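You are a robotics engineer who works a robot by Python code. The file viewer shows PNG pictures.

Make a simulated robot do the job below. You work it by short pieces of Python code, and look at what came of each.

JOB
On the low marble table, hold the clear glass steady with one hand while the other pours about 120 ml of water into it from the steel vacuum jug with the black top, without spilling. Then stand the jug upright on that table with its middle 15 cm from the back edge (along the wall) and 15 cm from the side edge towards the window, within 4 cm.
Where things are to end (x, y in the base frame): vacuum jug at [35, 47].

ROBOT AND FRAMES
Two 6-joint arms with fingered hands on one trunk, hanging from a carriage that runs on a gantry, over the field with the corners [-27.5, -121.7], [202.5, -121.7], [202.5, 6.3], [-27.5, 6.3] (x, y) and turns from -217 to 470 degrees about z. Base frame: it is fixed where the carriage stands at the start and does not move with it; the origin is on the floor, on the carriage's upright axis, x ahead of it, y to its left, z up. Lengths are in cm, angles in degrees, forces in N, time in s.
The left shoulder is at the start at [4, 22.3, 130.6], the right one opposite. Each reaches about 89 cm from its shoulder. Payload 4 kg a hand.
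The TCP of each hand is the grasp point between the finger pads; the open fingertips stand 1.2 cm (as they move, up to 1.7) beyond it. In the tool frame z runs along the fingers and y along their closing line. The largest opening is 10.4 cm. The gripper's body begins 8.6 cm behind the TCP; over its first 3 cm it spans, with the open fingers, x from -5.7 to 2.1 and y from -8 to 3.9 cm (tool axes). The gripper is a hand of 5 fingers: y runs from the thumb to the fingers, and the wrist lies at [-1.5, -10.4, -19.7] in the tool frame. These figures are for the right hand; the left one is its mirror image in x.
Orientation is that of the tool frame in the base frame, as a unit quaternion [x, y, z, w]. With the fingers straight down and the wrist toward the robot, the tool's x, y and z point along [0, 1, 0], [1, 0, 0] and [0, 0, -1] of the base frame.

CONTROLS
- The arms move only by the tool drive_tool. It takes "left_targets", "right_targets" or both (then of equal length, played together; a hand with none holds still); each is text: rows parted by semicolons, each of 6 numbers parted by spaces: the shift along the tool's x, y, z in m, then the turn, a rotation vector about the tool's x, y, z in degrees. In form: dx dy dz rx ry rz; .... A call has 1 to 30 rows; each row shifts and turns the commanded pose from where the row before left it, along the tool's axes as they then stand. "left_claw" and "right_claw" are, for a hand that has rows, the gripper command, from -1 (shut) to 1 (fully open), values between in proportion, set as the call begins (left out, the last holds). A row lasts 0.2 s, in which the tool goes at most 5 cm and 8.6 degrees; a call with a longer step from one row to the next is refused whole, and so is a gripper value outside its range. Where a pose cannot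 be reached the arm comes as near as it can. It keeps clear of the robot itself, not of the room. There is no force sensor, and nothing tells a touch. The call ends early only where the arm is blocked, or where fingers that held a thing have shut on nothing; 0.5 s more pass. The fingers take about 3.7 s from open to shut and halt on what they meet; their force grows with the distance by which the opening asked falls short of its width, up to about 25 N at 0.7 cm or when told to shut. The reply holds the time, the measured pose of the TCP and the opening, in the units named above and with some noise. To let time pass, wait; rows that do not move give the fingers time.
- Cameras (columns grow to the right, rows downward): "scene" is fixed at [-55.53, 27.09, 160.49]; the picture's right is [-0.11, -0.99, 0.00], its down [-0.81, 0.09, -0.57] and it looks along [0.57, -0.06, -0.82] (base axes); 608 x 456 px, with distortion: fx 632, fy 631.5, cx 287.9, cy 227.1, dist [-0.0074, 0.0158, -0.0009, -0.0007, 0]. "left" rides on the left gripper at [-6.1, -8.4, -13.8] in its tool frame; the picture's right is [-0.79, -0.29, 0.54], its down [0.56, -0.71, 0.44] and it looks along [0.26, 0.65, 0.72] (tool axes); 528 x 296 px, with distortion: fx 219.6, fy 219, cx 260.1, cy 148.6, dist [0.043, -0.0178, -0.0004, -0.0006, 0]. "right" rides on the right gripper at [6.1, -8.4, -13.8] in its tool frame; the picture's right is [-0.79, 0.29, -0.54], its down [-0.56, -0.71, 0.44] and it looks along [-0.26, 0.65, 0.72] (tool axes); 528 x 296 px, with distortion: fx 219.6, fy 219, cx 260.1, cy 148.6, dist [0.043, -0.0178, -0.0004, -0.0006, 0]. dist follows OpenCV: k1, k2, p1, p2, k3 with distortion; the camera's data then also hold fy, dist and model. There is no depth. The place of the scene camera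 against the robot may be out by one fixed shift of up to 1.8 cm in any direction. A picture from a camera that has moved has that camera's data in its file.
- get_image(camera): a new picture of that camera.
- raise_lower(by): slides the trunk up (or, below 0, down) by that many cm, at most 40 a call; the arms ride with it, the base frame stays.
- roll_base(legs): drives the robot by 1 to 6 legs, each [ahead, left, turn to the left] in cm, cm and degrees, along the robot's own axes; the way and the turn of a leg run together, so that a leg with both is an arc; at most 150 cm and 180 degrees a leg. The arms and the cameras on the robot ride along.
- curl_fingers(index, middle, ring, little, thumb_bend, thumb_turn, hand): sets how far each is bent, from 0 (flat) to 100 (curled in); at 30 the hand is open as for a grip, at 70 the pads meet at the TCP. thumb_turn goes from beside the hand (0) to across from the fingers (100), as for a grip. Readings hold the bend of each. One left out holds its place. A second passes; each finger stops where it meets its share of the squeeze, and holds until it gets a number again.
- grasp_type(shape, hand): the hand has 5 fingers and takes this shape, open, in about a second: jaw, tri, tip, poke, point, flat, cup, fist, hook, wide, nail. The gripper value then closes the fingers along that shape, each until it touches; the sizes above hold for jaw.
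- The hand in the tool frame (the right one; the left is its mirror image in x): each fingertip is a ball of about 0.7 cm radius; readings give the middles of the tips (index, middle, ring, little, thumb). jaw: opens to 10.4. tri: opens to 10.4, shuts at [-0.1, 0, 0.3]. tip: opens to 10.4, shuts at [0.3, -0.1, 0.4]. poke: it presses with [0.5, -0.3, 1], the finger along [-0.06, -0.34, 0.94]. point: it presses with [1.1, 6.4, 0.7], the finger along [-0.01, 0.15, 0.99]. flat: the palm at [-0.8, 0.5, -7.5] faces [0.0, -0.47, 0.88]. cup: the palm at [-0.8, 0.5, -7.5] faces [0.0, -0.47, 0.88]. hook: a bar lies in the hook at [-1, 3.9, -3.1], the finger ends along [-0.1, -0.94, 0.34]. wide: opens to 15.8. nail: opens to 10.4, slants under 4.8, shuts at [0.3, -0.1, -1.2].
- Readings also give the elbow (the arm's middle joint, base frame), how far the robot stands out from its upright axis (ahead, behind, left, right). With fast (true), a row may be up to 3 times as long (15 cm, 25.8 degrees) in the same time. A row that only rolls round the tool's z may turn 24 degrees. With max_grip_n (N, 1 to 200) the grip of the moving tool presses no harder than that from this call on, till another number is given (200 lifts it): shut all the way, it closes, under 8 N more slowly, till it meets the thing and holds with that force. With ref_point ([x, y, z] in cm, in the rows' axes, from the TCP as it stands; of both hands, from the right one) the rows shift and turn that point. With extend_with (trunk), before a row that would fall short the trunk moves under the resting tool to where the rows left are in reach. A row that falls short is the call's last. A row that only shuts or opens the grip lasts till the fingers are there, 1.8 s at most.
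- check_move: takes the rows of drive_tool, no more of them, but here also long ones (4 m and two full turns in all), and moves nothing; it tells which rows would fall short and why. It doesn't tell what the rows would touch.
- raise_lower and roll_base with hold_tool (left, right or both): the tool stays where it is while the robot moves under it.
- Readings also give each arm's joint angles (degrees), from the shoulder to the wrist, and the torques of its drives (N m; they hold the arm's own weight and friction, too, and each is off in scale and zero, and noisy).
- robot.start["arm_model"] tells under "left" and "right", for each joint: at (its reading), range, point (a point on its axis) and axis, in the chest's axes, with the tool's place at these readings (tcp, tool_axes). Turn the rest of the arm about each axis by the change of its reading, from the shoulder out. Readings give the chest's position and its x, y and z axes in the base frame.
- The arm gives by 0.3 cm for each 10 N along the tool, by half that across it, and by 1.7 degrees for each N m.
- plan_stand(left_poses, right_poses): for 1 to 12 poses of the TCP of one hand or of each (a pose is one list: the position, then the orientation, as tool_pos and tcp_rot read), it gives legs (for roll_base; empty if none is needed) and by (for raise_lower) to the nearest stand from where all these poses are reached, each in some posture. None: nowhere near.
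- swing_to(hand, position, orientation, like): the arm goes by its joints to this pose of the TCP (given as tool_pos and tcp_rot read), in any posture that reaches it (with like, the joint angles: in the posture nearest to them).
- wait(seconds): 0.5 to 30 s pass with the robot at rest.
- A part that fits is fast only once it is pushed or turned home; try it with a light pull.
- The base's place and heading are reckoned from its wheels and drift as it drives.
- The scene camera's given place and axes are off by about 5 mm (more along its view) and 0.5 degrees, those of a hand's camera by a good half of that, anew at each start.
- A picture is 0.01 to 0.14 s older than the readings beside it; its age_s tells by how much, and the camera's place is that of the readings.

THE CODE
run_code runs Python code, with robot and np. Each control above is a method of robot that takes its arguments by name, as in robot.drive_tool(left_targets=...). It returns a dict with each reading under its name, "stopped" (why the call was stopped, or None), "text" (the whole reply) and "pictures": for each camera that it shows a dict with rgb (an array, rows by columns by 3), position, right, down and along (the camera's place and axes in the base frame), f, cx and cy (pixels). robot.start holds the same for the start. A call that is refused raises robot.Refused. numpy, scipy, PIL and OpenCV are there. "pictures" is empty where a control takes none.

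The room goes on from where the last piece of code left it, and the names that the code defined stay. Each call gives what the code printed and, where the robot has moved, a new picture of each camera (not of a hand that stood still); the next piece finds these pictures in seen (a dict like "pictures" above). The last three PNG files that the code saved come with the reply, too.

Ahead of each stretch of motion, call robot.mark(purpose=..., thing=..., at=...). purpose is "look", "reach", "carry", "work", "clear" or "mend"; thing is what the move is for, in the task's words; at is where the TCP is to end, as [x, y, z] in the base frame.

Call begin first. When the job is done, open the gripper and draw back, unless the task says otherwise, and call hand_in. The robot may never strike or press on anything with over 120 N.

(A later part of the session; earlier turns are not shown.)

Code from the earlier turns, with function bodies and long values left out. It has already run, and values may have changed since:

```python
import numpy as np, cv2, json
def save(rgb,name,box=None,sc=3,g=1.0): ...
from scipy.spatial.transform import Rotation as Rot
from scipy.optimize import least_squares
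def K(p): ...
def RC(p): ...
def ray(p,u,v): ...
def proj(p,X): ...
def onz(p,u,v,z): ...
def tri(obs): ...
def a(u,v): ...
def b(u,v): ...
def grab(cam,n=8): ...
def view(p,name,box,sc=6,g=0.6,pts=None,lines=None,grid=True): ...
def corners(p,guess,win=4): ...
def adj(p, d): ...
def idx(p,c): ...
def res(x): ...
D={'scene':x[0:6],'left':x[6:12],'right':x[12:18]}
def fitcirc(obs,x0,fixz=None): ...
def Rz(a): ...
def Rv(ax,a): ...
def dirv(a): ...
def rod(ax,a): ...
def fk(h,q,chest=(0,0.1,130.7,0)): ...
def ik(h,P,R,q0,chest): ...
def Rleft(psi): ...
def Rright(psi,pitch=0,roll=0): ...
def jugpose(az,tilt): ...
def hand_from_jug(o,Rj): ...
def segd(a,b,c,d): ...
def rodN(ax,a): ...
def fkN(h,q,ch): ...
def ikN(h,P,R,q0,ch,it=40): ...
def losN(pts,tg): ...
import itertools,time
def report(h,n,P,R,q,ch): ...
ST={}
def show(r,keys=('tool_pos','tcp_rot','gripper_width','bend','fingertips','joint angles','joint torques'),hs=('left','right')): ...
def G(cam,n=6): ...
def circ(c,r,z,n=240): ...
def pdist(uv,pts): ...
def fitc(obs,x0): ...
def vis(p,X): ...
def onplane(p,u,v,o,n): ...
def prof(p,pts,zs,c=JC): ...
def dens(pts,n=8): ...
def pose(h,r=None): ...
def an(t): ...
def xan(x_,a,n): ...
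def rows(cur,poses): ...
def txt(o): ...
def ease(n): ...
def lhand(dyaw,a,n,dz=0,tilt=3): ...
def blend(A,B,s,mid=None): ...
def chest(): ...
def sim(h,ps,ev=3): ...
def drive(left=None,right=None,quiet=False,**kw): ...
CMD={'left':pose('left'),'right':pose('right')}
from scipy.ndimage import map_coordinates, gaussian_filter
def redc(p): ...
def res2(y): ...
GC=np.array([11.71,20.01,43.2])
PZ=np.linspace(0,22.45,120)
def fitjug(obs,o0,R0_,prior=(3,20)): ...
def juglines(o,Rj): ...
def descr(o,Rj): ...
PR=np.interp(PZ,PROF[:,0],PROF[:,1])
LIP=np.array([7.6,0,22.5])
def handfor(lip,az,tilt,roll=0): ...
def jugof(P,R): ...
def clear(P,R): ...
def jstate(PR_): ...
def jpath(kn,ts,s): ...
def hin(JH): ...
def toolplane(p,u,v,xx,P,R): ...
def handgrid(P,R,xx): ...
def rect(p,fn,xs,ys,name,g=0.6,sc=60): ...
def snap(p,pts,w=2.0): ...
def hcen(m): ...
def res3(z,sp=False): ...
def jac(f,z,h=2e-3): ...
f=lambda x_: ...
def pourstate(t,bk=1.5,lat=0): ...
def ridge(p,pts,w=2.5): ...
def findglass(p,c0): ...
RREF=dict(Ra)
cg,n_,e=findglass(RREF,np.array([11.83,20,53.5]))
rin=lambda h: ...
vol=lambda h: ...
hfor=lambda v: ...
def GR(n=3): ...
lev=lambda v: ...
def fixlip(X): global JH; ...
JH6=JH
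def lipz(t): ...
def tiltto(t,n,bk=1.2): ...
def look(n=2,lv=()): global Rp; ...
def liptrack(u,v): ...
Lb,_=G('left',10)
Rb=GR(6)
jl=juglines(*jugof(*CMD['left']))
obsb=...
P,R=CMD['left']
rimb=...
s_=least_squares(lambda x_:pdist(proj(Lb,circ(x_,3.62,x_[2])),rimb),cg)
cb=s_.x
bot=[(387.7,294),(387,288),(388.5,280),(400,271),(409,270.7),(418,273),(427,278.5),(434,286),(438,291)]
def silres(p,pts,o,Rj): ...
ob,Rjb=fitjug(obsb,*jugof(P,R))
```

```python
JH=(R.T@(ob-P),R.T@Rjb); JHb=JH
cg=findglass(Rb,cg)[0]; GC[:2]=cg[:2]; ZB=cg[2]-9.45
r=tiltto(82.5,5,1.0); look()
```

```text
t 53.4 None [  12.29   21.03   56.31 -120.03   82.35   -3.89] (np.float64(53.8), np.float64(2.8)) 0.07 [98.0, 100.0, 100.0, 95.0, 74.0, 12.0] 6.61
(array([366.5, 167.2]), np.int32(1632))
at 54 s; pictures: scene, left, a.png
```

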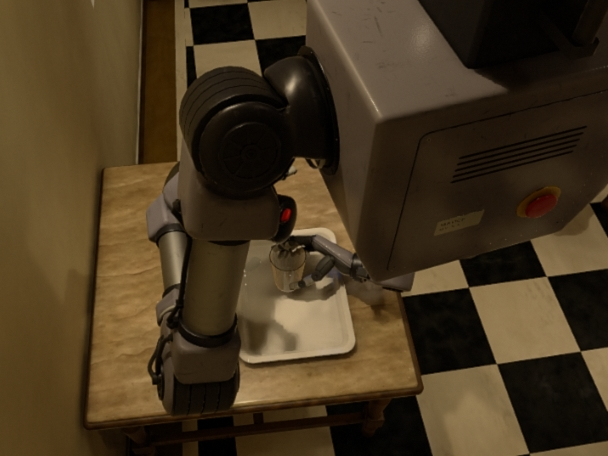

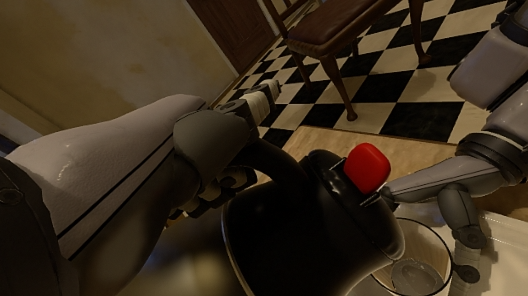

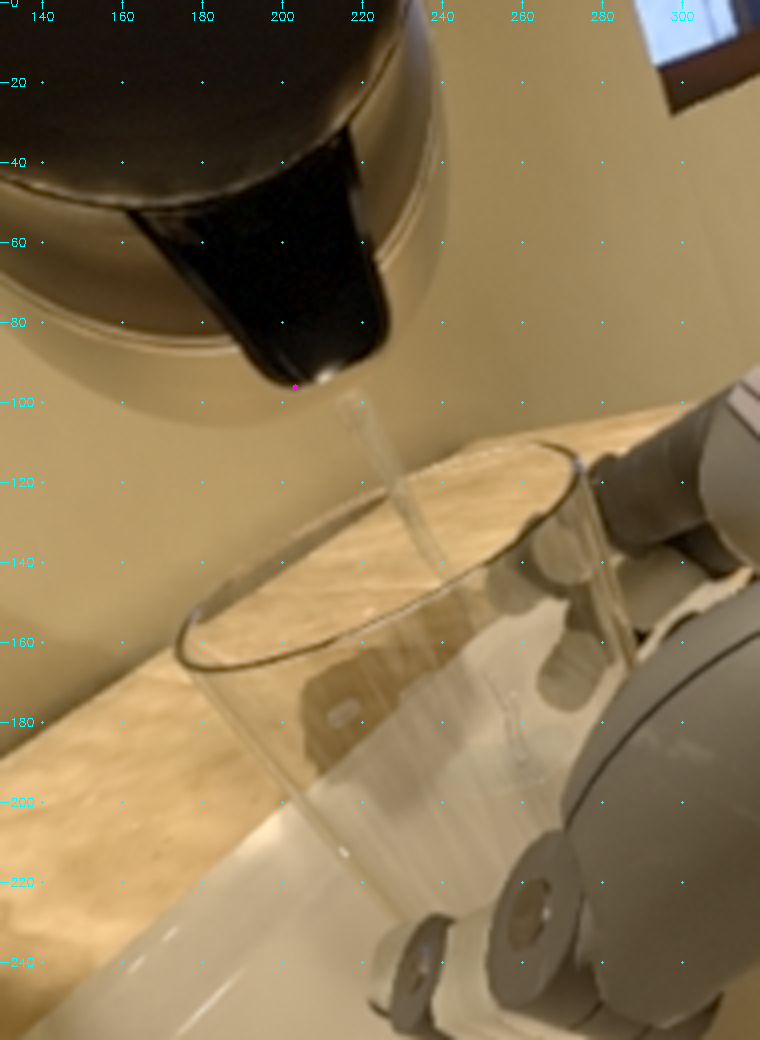

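```python
LOG=[]
def peek():
    r1=robot.get_image(camera='right'); r2=robot.get_image(camera='left')
    q=dict(RREF); q['rgb']=r1['pictures']['right']['rgb']; q['rgbf']=q['rgb'].astype(float)
    l=adj(r2['pictures']['left'],D['left']); l['rgbf']=l['rgb'].astype(float)
    LOG.append((r1.get('t'),q,l)); return q,l
def ticks(vs=(20,40,60,80,100,120,140)):
    a0=np.degrees(np.arctan2(*(cg-RREF['position'])[1::-1]))
    return np.array([np.r_[cg[:2],ZB+hfor(v)]+rin(hfor(v))*dirv(a0+da) for v in vs for da in(15,100)])
def showpeek(q,l):
    view(q,'a.png',(165,70,300,250),6,0.8,pts=ticks()); view(l,'b.png',(355,195,465,296),8,0.55)
q_,l_=peek(); showpeek(q_,l_); print(LOG[-1][0])
```

```text
None
at 56 s; pictures: a.png, b.png
```

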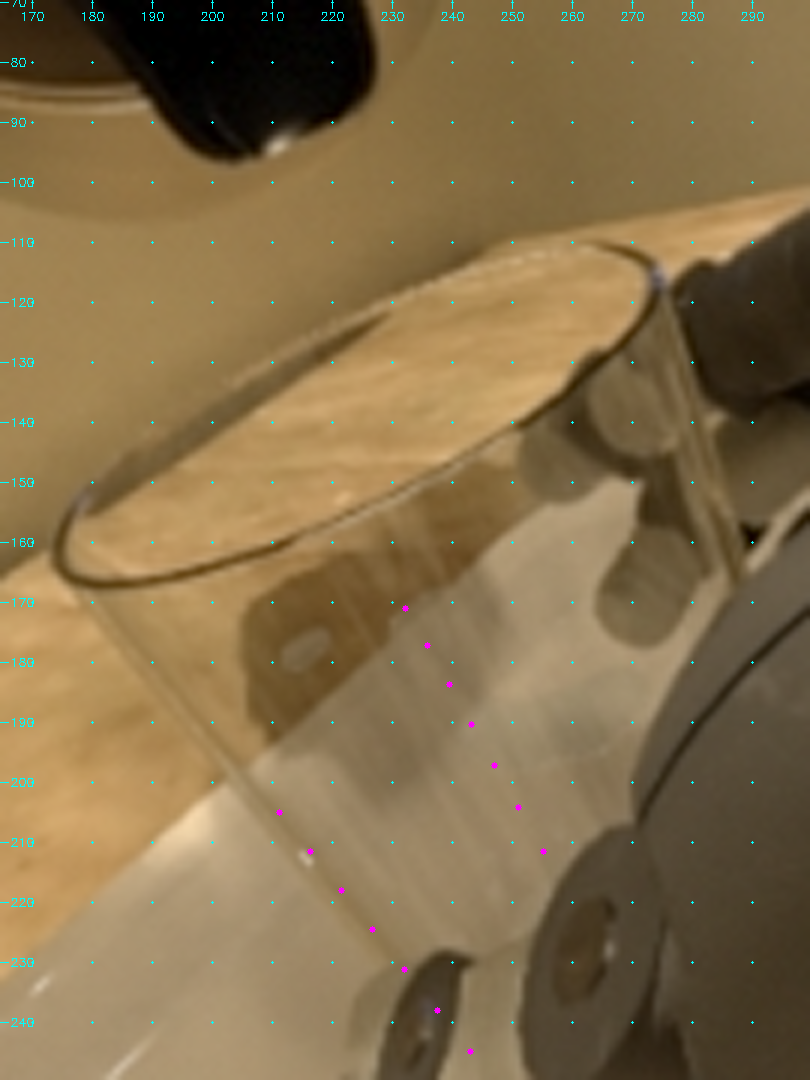

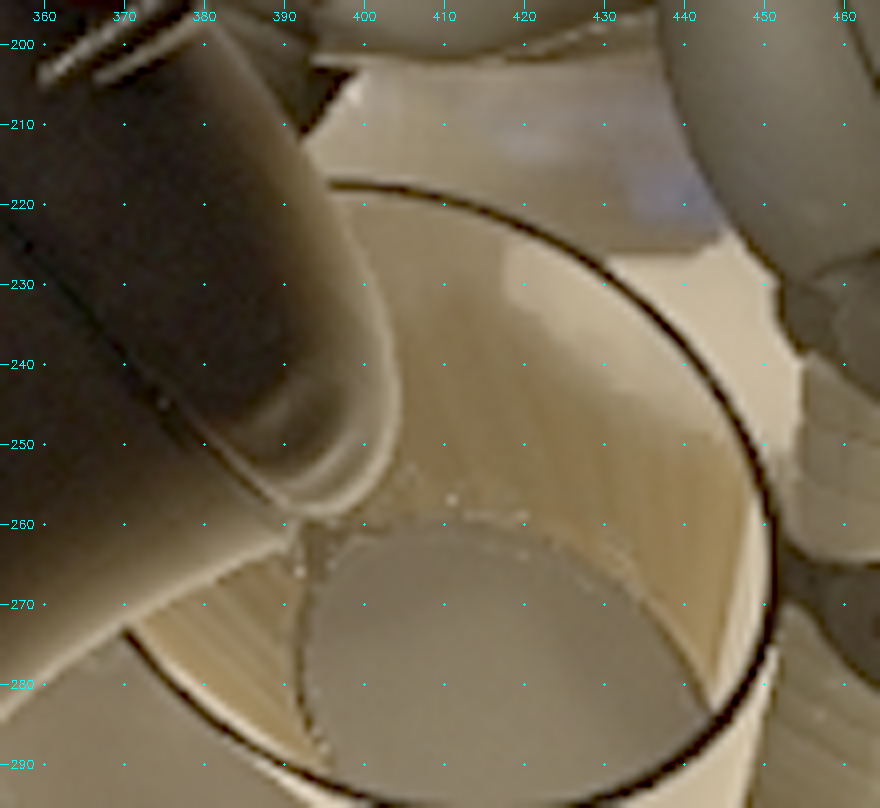

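```python
def levelL(l,rim,surf):
    s_=least_squares(lambda x_:pdist(proj(l,circ(x_,3.62,x_[2])),rim),cg); c=s_.x
    s2_=least_squares(lambda h:pdist(proj(l,circ(c,rin(h[0]),c[2]-9.45+h[0])),surf),[2.]); h=s2_.x[0]
    print('rim',c.round(2),'h',h.round(2),'ml',vol(h).round(0),np.abs(s2_.fun).max().round(1))
levelL(l_,[(397,217.5),(410,219.5),(425,225),(438,235),(447,248),(451,263),(448,278),(440,287),(428,293),(371,274),(380,284),(392,291)],[(394,266),(392,275),(393,285),(402,261),(412,259.8),(422,261.5),(432,267),(440,276)])
Rempty=GR(6)
liptrack(212,92)
def tiltby(d,n,bk=1.0):
    s0=jstate(CMD['left']); tg=np.array(pourstate(s0[4]+d,bk)); tg[3]=s0[3]; tg[5]=s0[5]
    pl=jpath([tg],[0,1],np.arange(1,n+1)/n); r=drive(pl,quiet=True)
    print('t',r['t'],r['stopped'],jstate(pose('left')).round(2),r['left_gripper_width'],r['left_bend'],r['right_gripper_width']); return r
r=tiltby(1.5,4)
q_,l_=peek(); showpeek(q_,l_); print(redc(l_))
```

```text
rim [12.07 20.05 53.23] h 0.05 ml 1.0 0.7
now [  13.07   20.6    56.22 -119.17   82.36   -2.35]
t 58.4 None [  12.42   21.13   56.04 -119.33   83.96   -2.35] 0.07 [98.0, 100.0, 99.0, 95.0, 74.0, 12.0] 6.61
(array([366.4, 166.5]), np.int32(1633))
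at 59 s; pictures: scene, left, a.png, b.png
```

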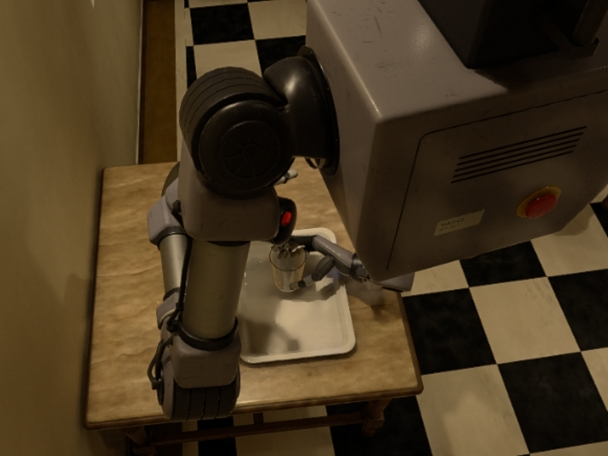

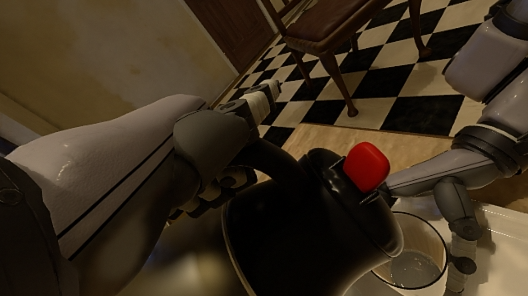

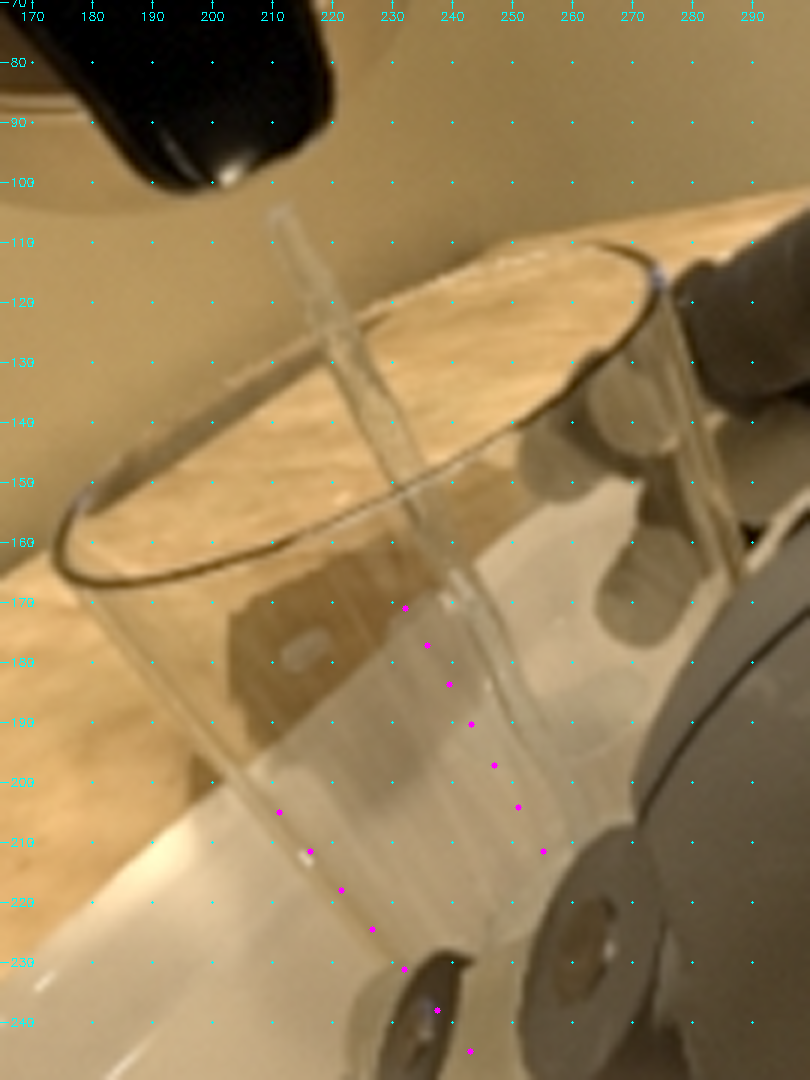

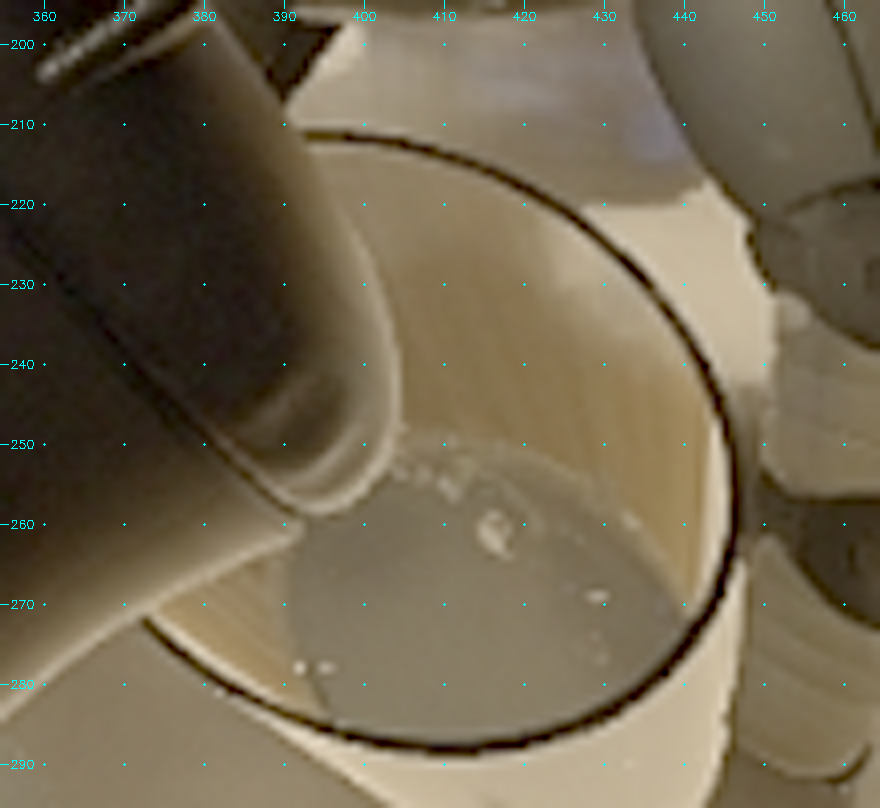

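```python
q_,l_=peek(); showpeek(q_,l_)
def diffview(q,name='c.png'):
    a=q['rgbf']; b=Rempty['rgbf']; k=a[100:250,330:450].mean((0,1))/b[100:250,330:450].mean((0,1))
    d=dict(q); d['rgbf']=(128+5*(a/k-b)).clip(0,255); view(d,name,(190,150,300,250),8,1,pts=ticks())
diffview(q_)
```

```text
at 61 s; pictures: a.png, b.png, c.png
```

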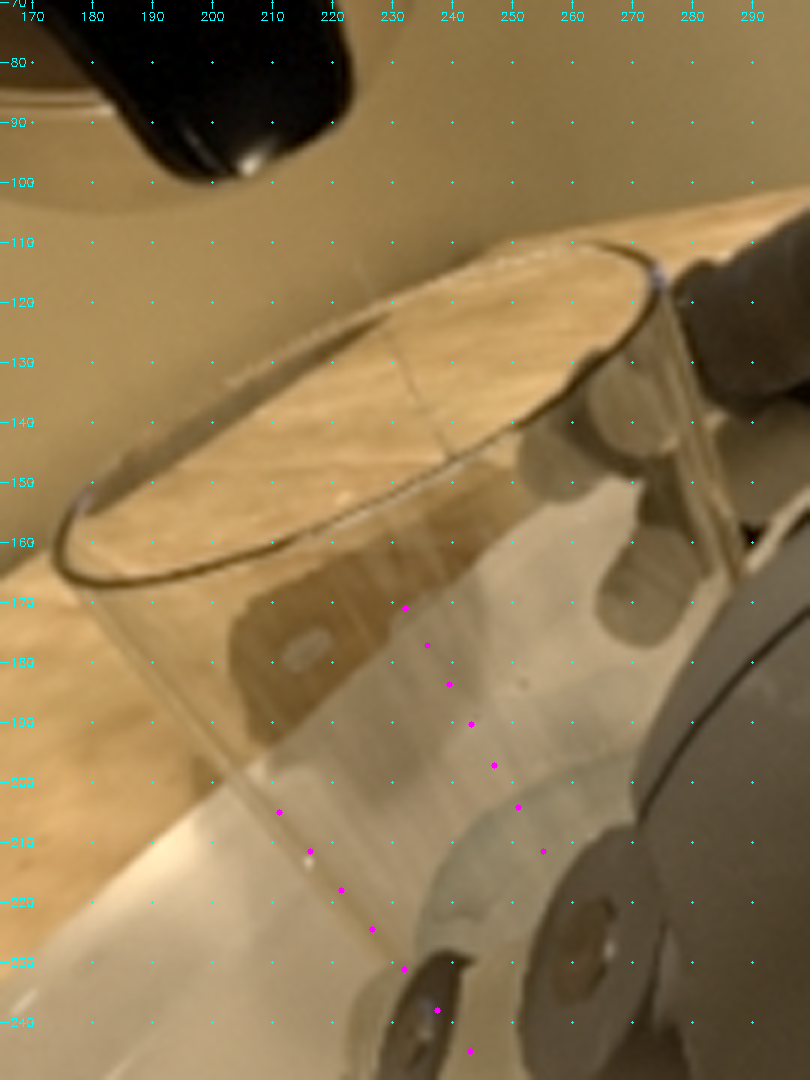

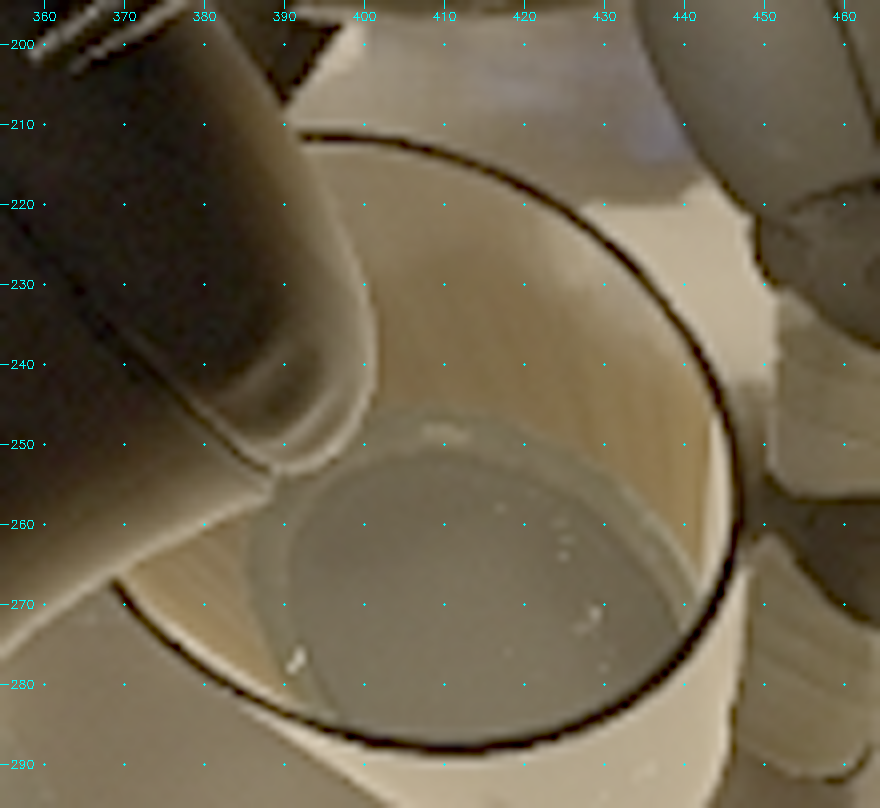

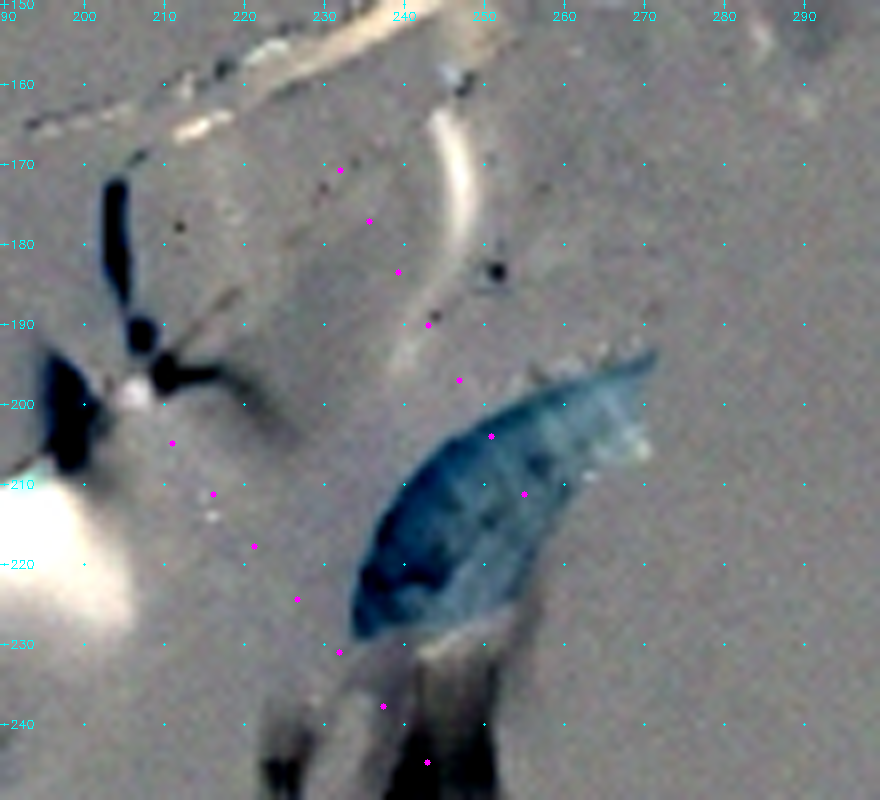

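```python
a0=np.degrees(np.arctan2(*(cg-RREF['position'])[1::-1])); HH=np.arange(.8,8,.04); AA=np.arange(-15,62,3.)
UV=np.array([proj(RREF,[np.r_[cg[:2],ZB+h]+rin(h)*dirv(a0+da) for da in AA]) for h in HH])
chroma=lambda im:gaussian_filter(np.log((im[...,0]+3)/((im[...,1]+im[...,2])/2+3)),.7)
lum=lambda im:gaussian_filter(np.log(im[...,0]+3),.7)
C0=chroma(Rempty['rgbf']); Y0=lum(Rempty['rgbf'])
def level(q):
    o=[]
    for d in(chroma(q['rgbf'])-C0,lum(q['rgbf'])-Y0):
        m=map_coordinates(d,[UV[...,1],UV[...,0]],order=1); e=np.median(m[8:]-m[:-8],axis=1); i=e.argmax(); o+=[round(float(vol(HH[i+4]))),round(float(e[i]),3)]
    return o
print(level(q_)); q_,l_=peek(); print(level(q_),redc(l_))
def watch(n,stop=116):
    for i in range(n):
        q,l=peek(); v=level(q); print(v,redc(l)[0])
        if min(v[0],v[2])>=stop and abs(v[0]-v[2])<10:
            tiltby(-7,3); return peek()
        time.sleep(.15)
    return q,l
if abs(level(q_)[0]-48)<8 and np.linalg.norm(redc(l_)[0]-[365,164])<5:
    liptrack(208,96); r=tiltby(1.4,4,1.3); q_,l_=watch(6)
showpeek(q_,l_); diffview(q_)
```

```text
[45, 0.041, 47, 0.181]
[56, 0.049, 56, 0.245] (array([365.7, 165.5]), np.int32(1603))
at 63 s; pictures: a.png, b.png, c.png
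```

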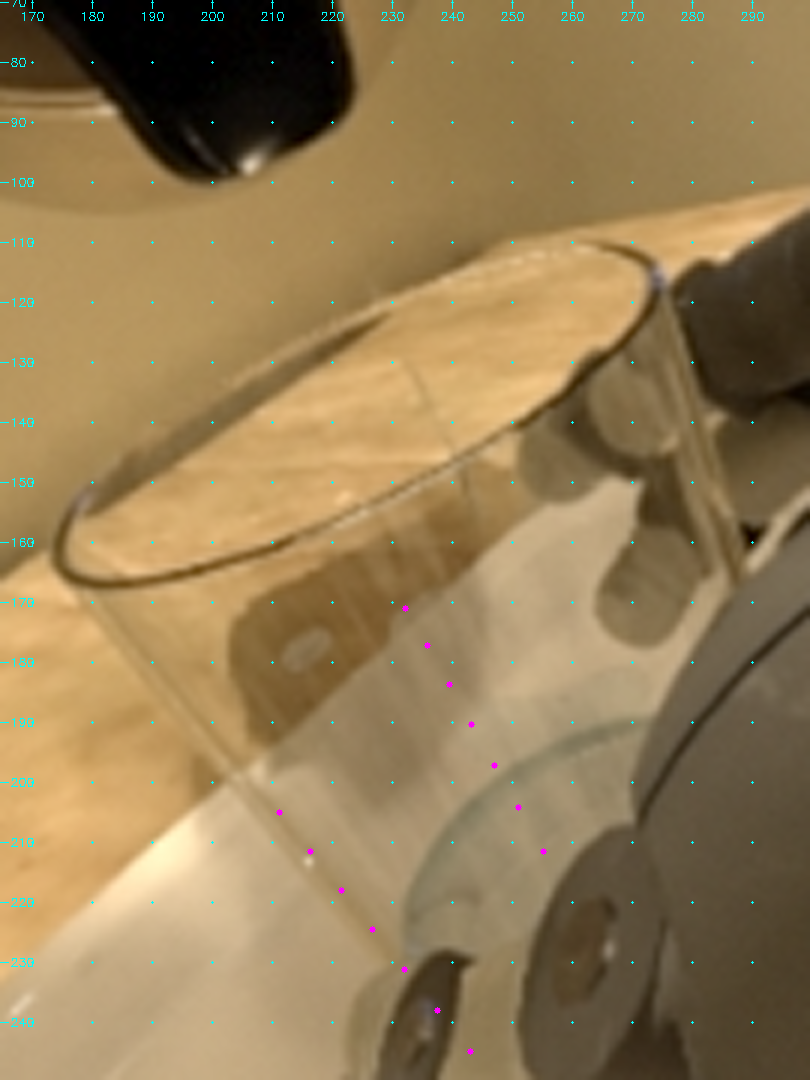

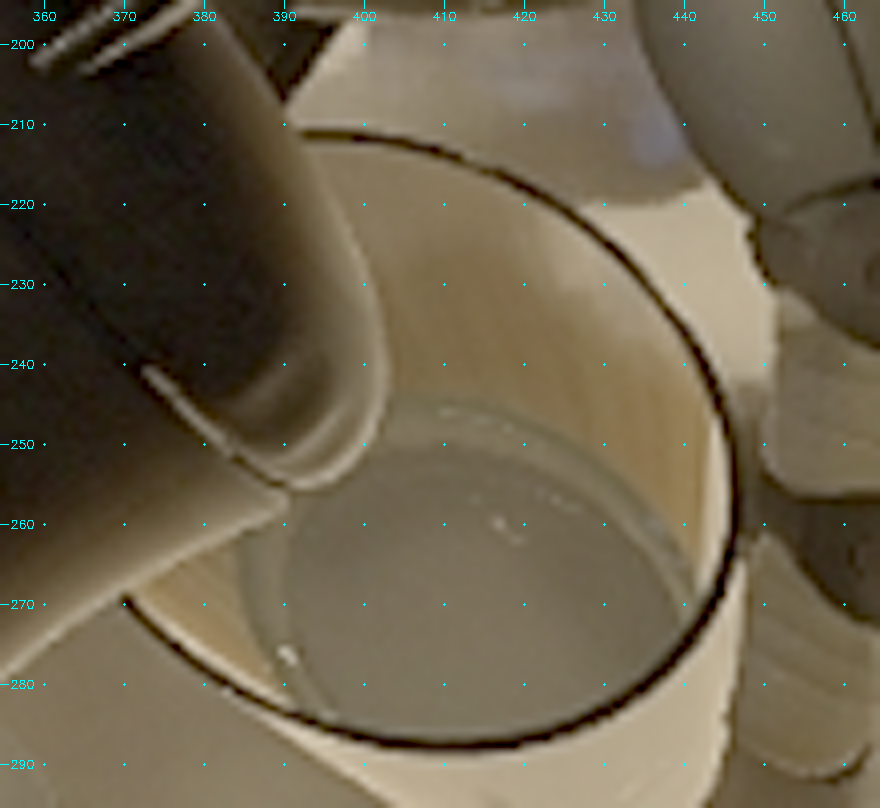

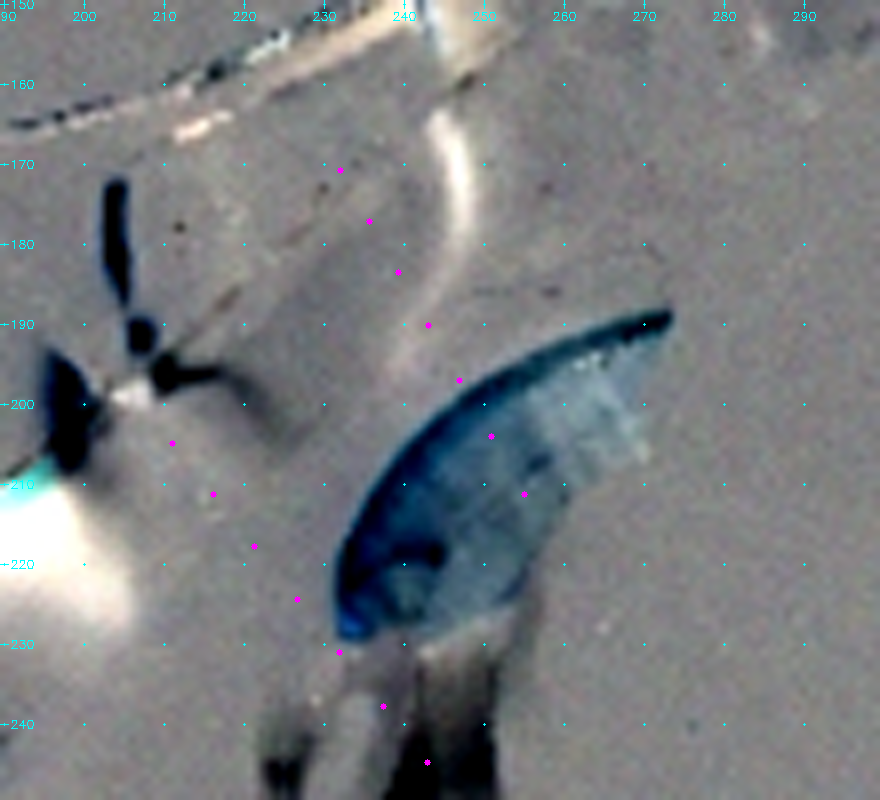

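```python
q_,l_=peek(); v=level(q_); print(v,redc(l_))
d=float(np.clip((114-max(v[0],v[2]))/42,0,1.4)); print(d)
liptrack(208,96); r=tiltby(d,4,1.3); q_,l_=watch(7)
showpeek(q_,l_); diffview(q_)
```

```text
[54, 0.046, 56, 0.245] (array([365.7, 165.6]), np.int32(1611))
1.380952380952381
now [  12.77   20.8    56.09 -118.82   83.93   -1.62]
t 63.9 None [  12.56   21.24   56.02 -118.81   85.13   -1.44] 0.07 [98.0, 100.0, 99.0, 95.0, 74.0, 12.0] 6.61
[64, 0.044, 65, 0.234] [365.4 165.1]
[67, 0.041, 68, 0.272] [364.9 164.5]
[70, 0.043, 72, 0.279] [365.4 165. ]
[71, 0.03, 75, 0.238] [366.2 165.9]
[82, 0.032, 80, 0.244] [366.3 166.2]
[83, 0.049, 82, 0.225] [365.3 165. ]
[87, 0.046, 84, 0.185] [364.8 164.4]
at 66 s; pictures: scene, a.png, b.png, c.png
```

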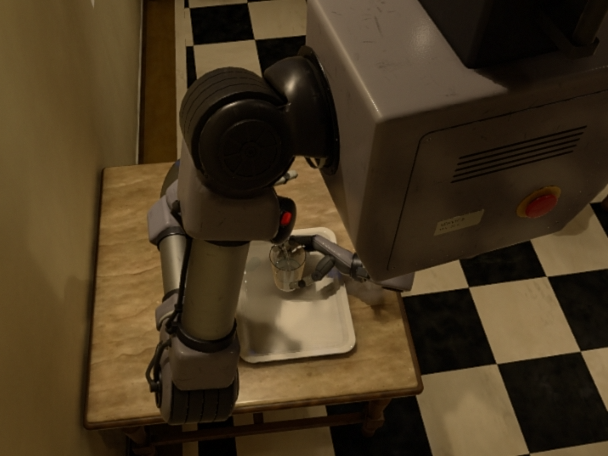

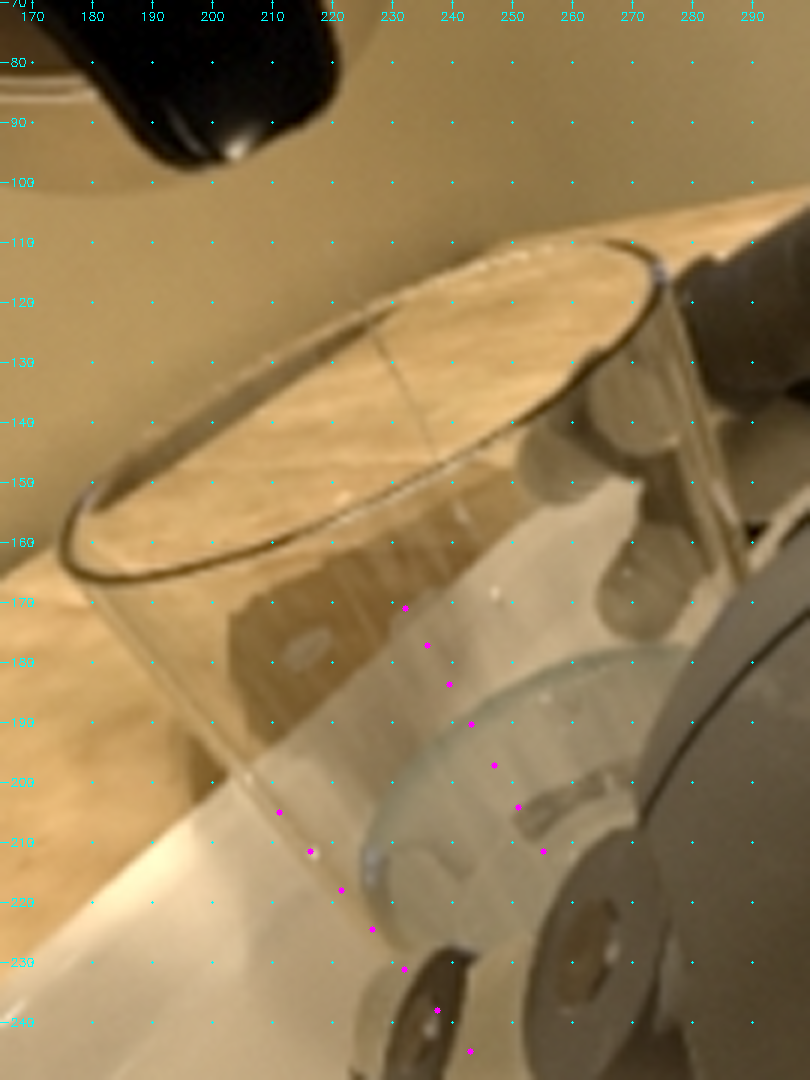

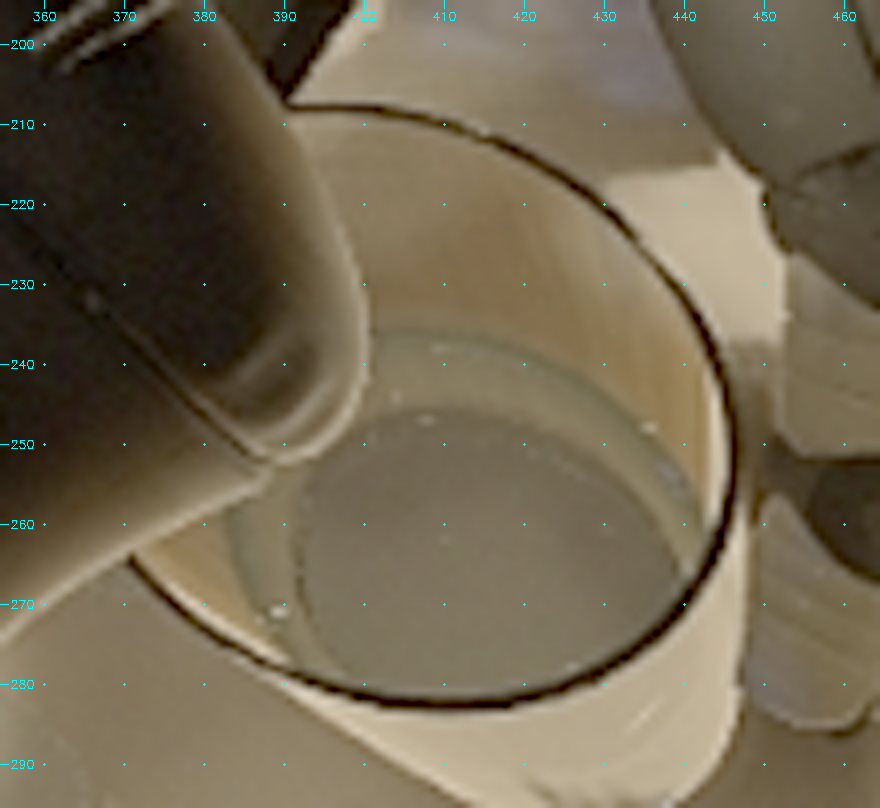

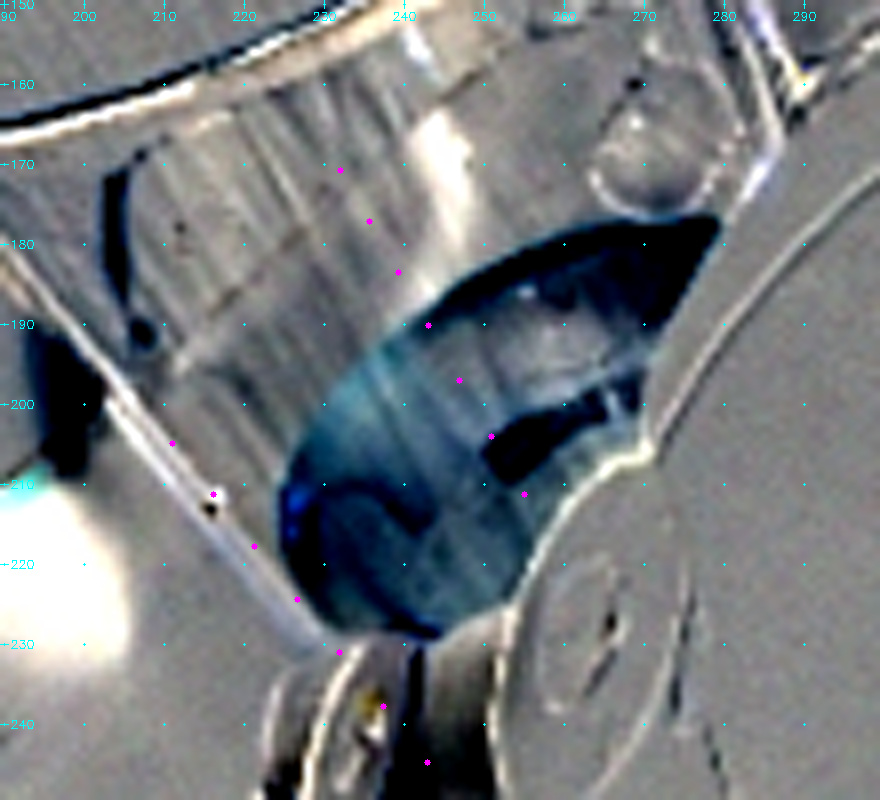

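```python
q_,l_=peek(); v=level(q_); print(v)
done=False; cur=(v[0]+v[2])/2 if abs(v[0]-v[2])<10 else v[0]
for k in range(3):
    if cur<114: r=tiltby(float(np.clip((122-cur)/26,.4,1.3)),3,1.3)
    for i in range(7):
        q_,l_=peek(); v=level(q_); print(v); cur=(v[0]+v[2])/2 if abs(v[0]-v[2])<10 else max(v[0],v[2])
        if cur>=116.5: done=True; break
        time.sleep(.1)
    if done: break
r=tiltby(-9,4,1.3)
q_,l_=peek(); print(level(q_),redc(l_)); showpeek(q_,l_); diffview(q_)
```

```text
[99, 0.089, 41, 0.179]
t 69.0 None [  12.58   21.43   56.16 -118.72   86.15   -1.74] 0.07 [98.0, 100.0, 100.0, 95.0, 74.0, 12.0] 6.51
[105, 0.1, 106, 0.074]
[106, 0.107, 109, 0.074]
[109, 0.103, 45, 0.234]
[110, 0.098, 47, 0.213]
[113, 0.097, 116, 0.115]
[113, 0.099, 45, 0.205]
[117, 0.091, 49, 0.238]
t 72.3 None [  12.56   21.44   56.31 -119.     77.3    -1.71] 0.06 [98.0, 100.0, 100.0, 95.0, 74.0, 12.0] 6.51
[121, 0.084, 194, 0.211] (array([364.9, 165.6]), np.int32(1585))
at 72 s; pictures: scene, left, a.png, b.png, c.png
```

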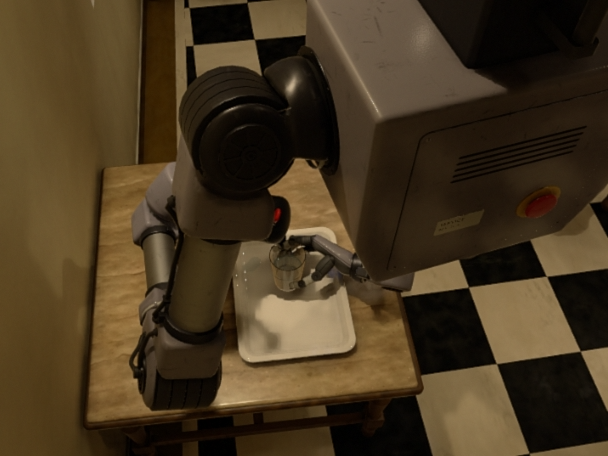

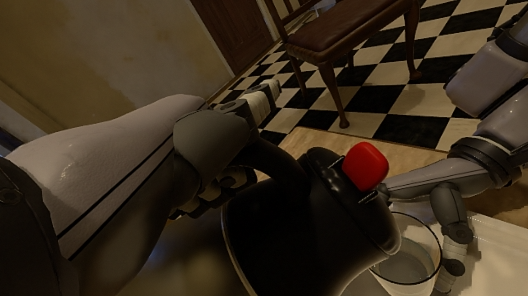

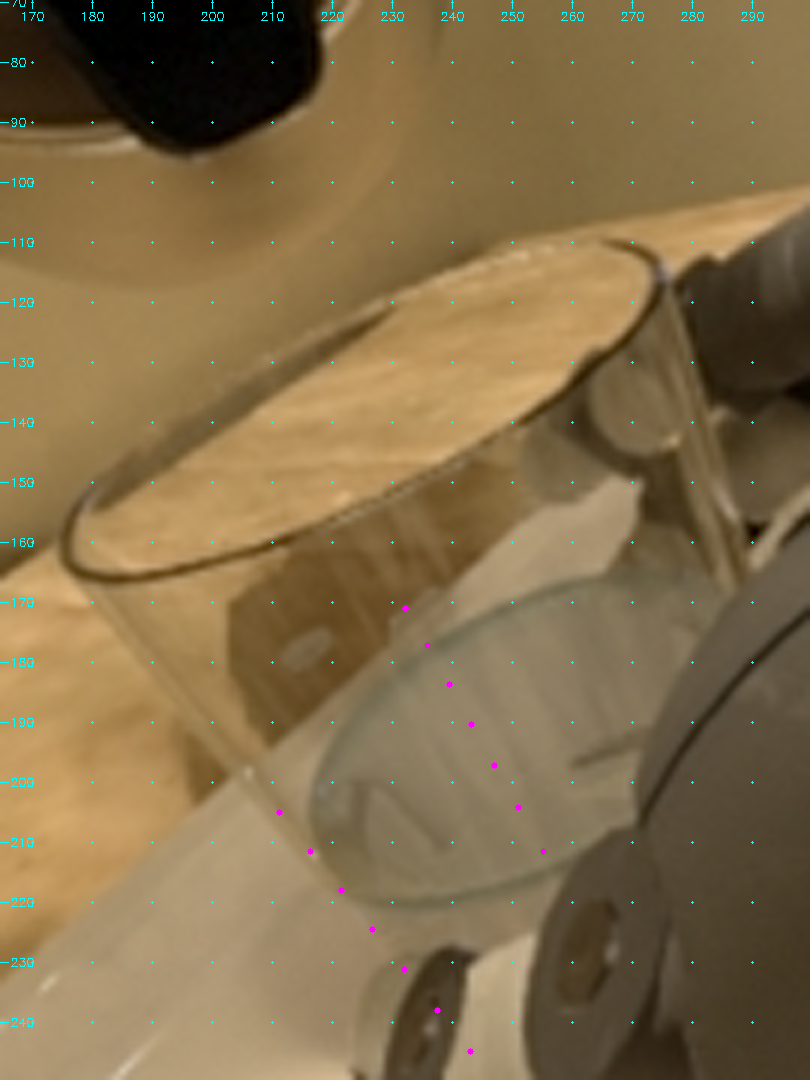

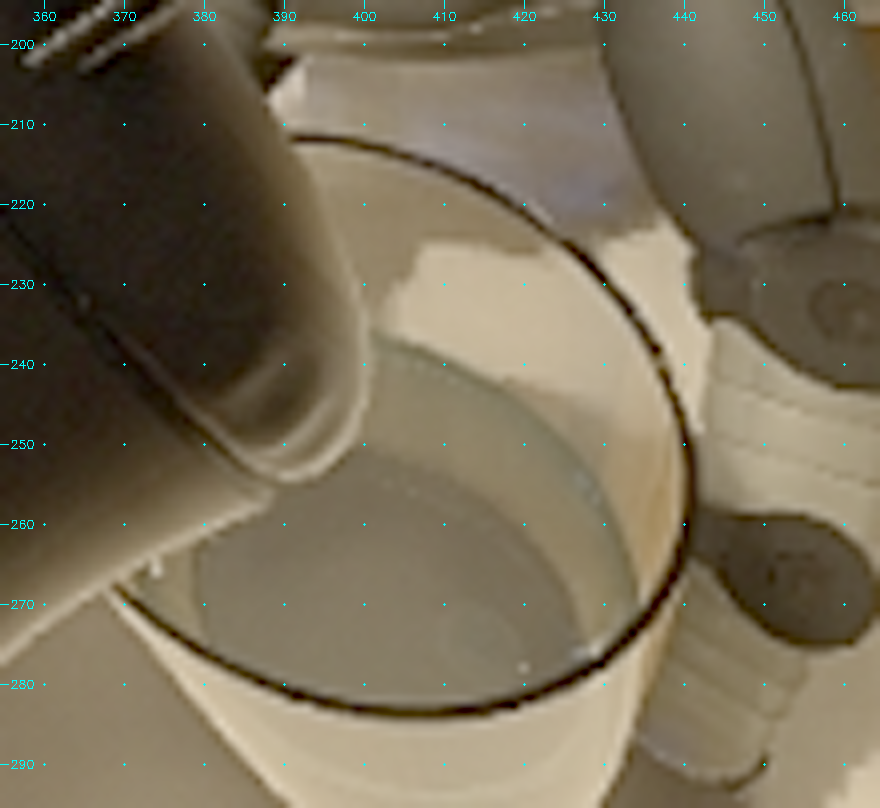

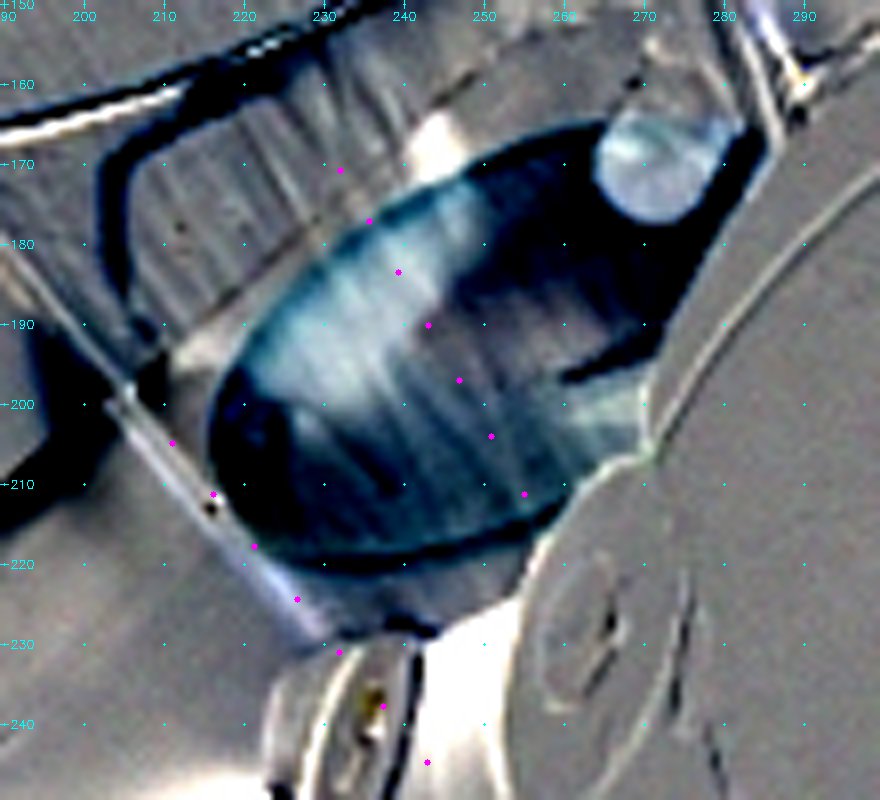

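```python
Rc=GR(8); Lc,_=G('left',6)
c2=findglass(Rc,cg)[0]; print(c2,level(Rc))
ws=[(216.3,204),(218,195.5),(223,187),(230,180),(240,173.7),(252,168),(263,165),(218,213),(224,219.5),(234,221),(246,218.7),(257,214.7)]
s_=least_squares(lambda x_:pdist(proj(RREF,circ(c2,x_[0],x_[1])),ws),[3,48.8]); print('water r,z',s_.x,np.abs(s_.fun).max(),'depth under rim',c2[2]-s_.x[1],'model r',rin(9.45-c2[2]+s_.x[1]),'ml',vol(9.45-c2[2]+s_.x[1]))
s_=least_squares(lambda x_:pdist(proj(RREF,circ(x_,x_[2],48.8)),ws),[12,20,3]); print(s_.x,np.abs(s_.fun).max())
rimc=[(392,211.7),(402,213),(414,217.3),(425,225),(434,235),(439.5,247),(440.7,258),(437,270),(428,278.5),(416,282.7),(403,283.3),(389,280),(378,275),(370,268.5)]
levelL(l_,rimc,[(402,236),(411,239),(420,244.5),(427,251.5),(432,260),(434.3,268)])
levelL(l_,rimc,[(379,264),(379.5,272),(402,250.7),(410,253.3),(418,258.5),(424,265.5),(427,273)])
P,R=CMD['left']; print(jstate(CMD['left']).round(1)); JHnow=JH; JH=JH6; print(jstate(CMD['left']).round(1))
s0=jstate(CMD['left'])
def stand(x_,y_,z_,az,tilt=0,roll=0):
    Rj=Rot.from_euler('ZXY',[az,roll,tilt],degrees=True).as_matrix(); return [*(np.array([x_,y_,z_])+Rj@LIP),az,tilt,roll]
pl=jpath([[12.3,22.8,61.5,-123,55,-7],[14.5,21.5,68,-115,28,-4],stand(24.5,31,49,-102,10,-3)],[0,.4,.75,1],ease(24))
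sim('left',pl,3); print([tuple(map(float,clear(*p))) for p in pl[::2]]); JH=JHnow; print([tuple(map(float,clear(*p))) for p in pl[::2]]); JH=JH6
```

```text
[12.13643902 20.11608973 53.40551137] [121, 0.081, 194, 0.209]
water r,z [ 3.18110052 48.68314311] 1.532158357085167 depth under rim 4.7223682611170545 model r 3.0423079104105293 ml 117.5954593962784
[12.1229508  19.88750759  3.20887601] 1.125254539029279
rim [12.23 20.19 53.06] h 4.95 ml 124.0 0.1
rim [12.23 20.19 53.06] h 1.13 ml 25.0 2.0
[  12.7   21.2   56.2 -118.8   77.2   -1.6]
[  10.4   24.4   55.8 -121.7   83.1  -12.6]
2 [18. 26. 67.] [ -19.   20.    0.  101. -110.   54.  123.] e [0.] m [43.] elb [-23.  38.  85.] fe [ 7. 43. 78.] wr [ 8. 39. 82.] los [9.]
5 [19. 27. 68.] [ -16.   22.    0.   96. -101.   56.  124.] e [0.] m [45.] elb [-22.  40.  85.] fe [ 8. 45. 77.] wr [ 9. 42. 82.] los [10.]
8 [20. 29. 69.] [-12.  23.   0.  88. -91.  61. 125.] e [0.] m [46.] elb [-19.  41.  85.] fe [ 9. 48. 75.] wr [11. 45. 81.] los [10.]
11 [21. 30. 69.] [ -7.  23.   0.  79. -82.  66. 128.] e [0.] m [44.] elb [-17.  41.  85.] fe [11. 50. 73.] wr [13. 49. 78.] los [11.]
14 [22. 31. 70.] [ -6.  22.   0.  72. -72.  67. 133.] e [0.] m [39.] elb [-16.  41.  85.] fe [10. 50. 70.] wr [12. 51. 76.] los [11.]
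17 [24. 32. 70.] [ -4.  19.   0.  64. -65.  67. 134.] e [0.] m [38.] elb [-15.  39.  84.] fe [ 9. 49. 67.] wr [12. 51. 72.] los [11.]
20 [27. 32. 69.] [ -1.  15.   0.  57. -60.  65. 134.] e [0.] m [38.] elb [-12.  37.  83.] fe [10. 47. 64.] wr [13. 49. 69.] los [11.]
23 [28. 31. 68.] [  1.  13.   0.  53. -57.  64. 134.] e [0.] m [36.] elb [-11.  36.  83.] fe [11. 45. 63.] wr [13. 48. 68.] los [10.]
max step 0.0118 5.3
[(53.5, 2.6), (53.0, 3.0), (52.2, 3.8), (51.2, 5.1), (50.1, 6.8), (49.1, 7.8), (48.8, 7.7), (48.7, 6.8), (48.4, 5.4), (48.1, 4.6), (47.9, 4.6), (47.8, 4.8)]
[(51.8, 2.8), (51.4, 3.4), (50.8, 4.5), (50.0, 6.0), (49.2, 6.8), (48.6, 7.0), (48.7, 6.7), (49.1, 5.8), (49.0, 4.5), (49.0, 4.2), (49.0, 4.6), (48.9, 5.1)]
at 72 s; pictures: none, as the robot has not moved
```

```python
pl=jpath([[12.3,22.8,61.5,-123,55,-7],[14.5,21.8,68,-115,28,-4],stand(25,32,49,-100,10,-3)],[0,.4,.75,1],ease(30))
robot.mark(purpose='carry',thing='vacuum jug',at=pl[-1][0].round(1).tolist())
r=drive(pl)
print([an(t).round(1).tolist() for t in ST['left_fingertips']])
Ld,_=G('left',6); Rd=GR(4); print(redc(Ld),level(Rd))
jl=juglines(*jugof(*CMD['left']))
view(Ld,'a.png',(150,120,430,296),5,0.35,lines=jl[4:6])
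view(Rd,'b.png',(130,0,340,260),4,0.7,lines=jl)
```

```text
t 78.7 stopped None chest [-12.93, 5.42, 116.51] [-12.87, 5.34, 11.0]
left {'tool_pos': [28.64, 32.58, 67.93], 'tcp_rot': [0.492, 0.576, -0.356, 0.547], 'gripper_width': 0.0, 'bend': [98.0, 100.0, 100.0, 98.0, 74.0, 13.0], 'fingertips': [[-0.61, -0.76, -5.47], [0.98, -0.34, -6.07], [2.77, -0.44, -6.4], [4.47, -0.13, -6.47], [-5.06, 4.78, -4.23]], 'joint angles': [1.1, 13.5, 0.0, 53.2, -55.9, 62.3, 130.8], 'joint torques': [12.73, 3.68, 0.21, 9.61, 2.6, 2.08, 0.94]}
left err [-0.12  0.02 -0.16] [ 2.42 -1.56 -0.37]
[[-0.6, -0.2, 2.4], [1.0, -0.1, 1.7], [2.8, -0.3, 1.4], [4.5, -0.1, 1.2], [-5.1, 5.3, 0.9]]
(array([371.1, 179. ]), np.int32(1513)) [121, 0.066, 121, 0.388]
at 79 s; pictures: scene, left, a.png, b.png
```

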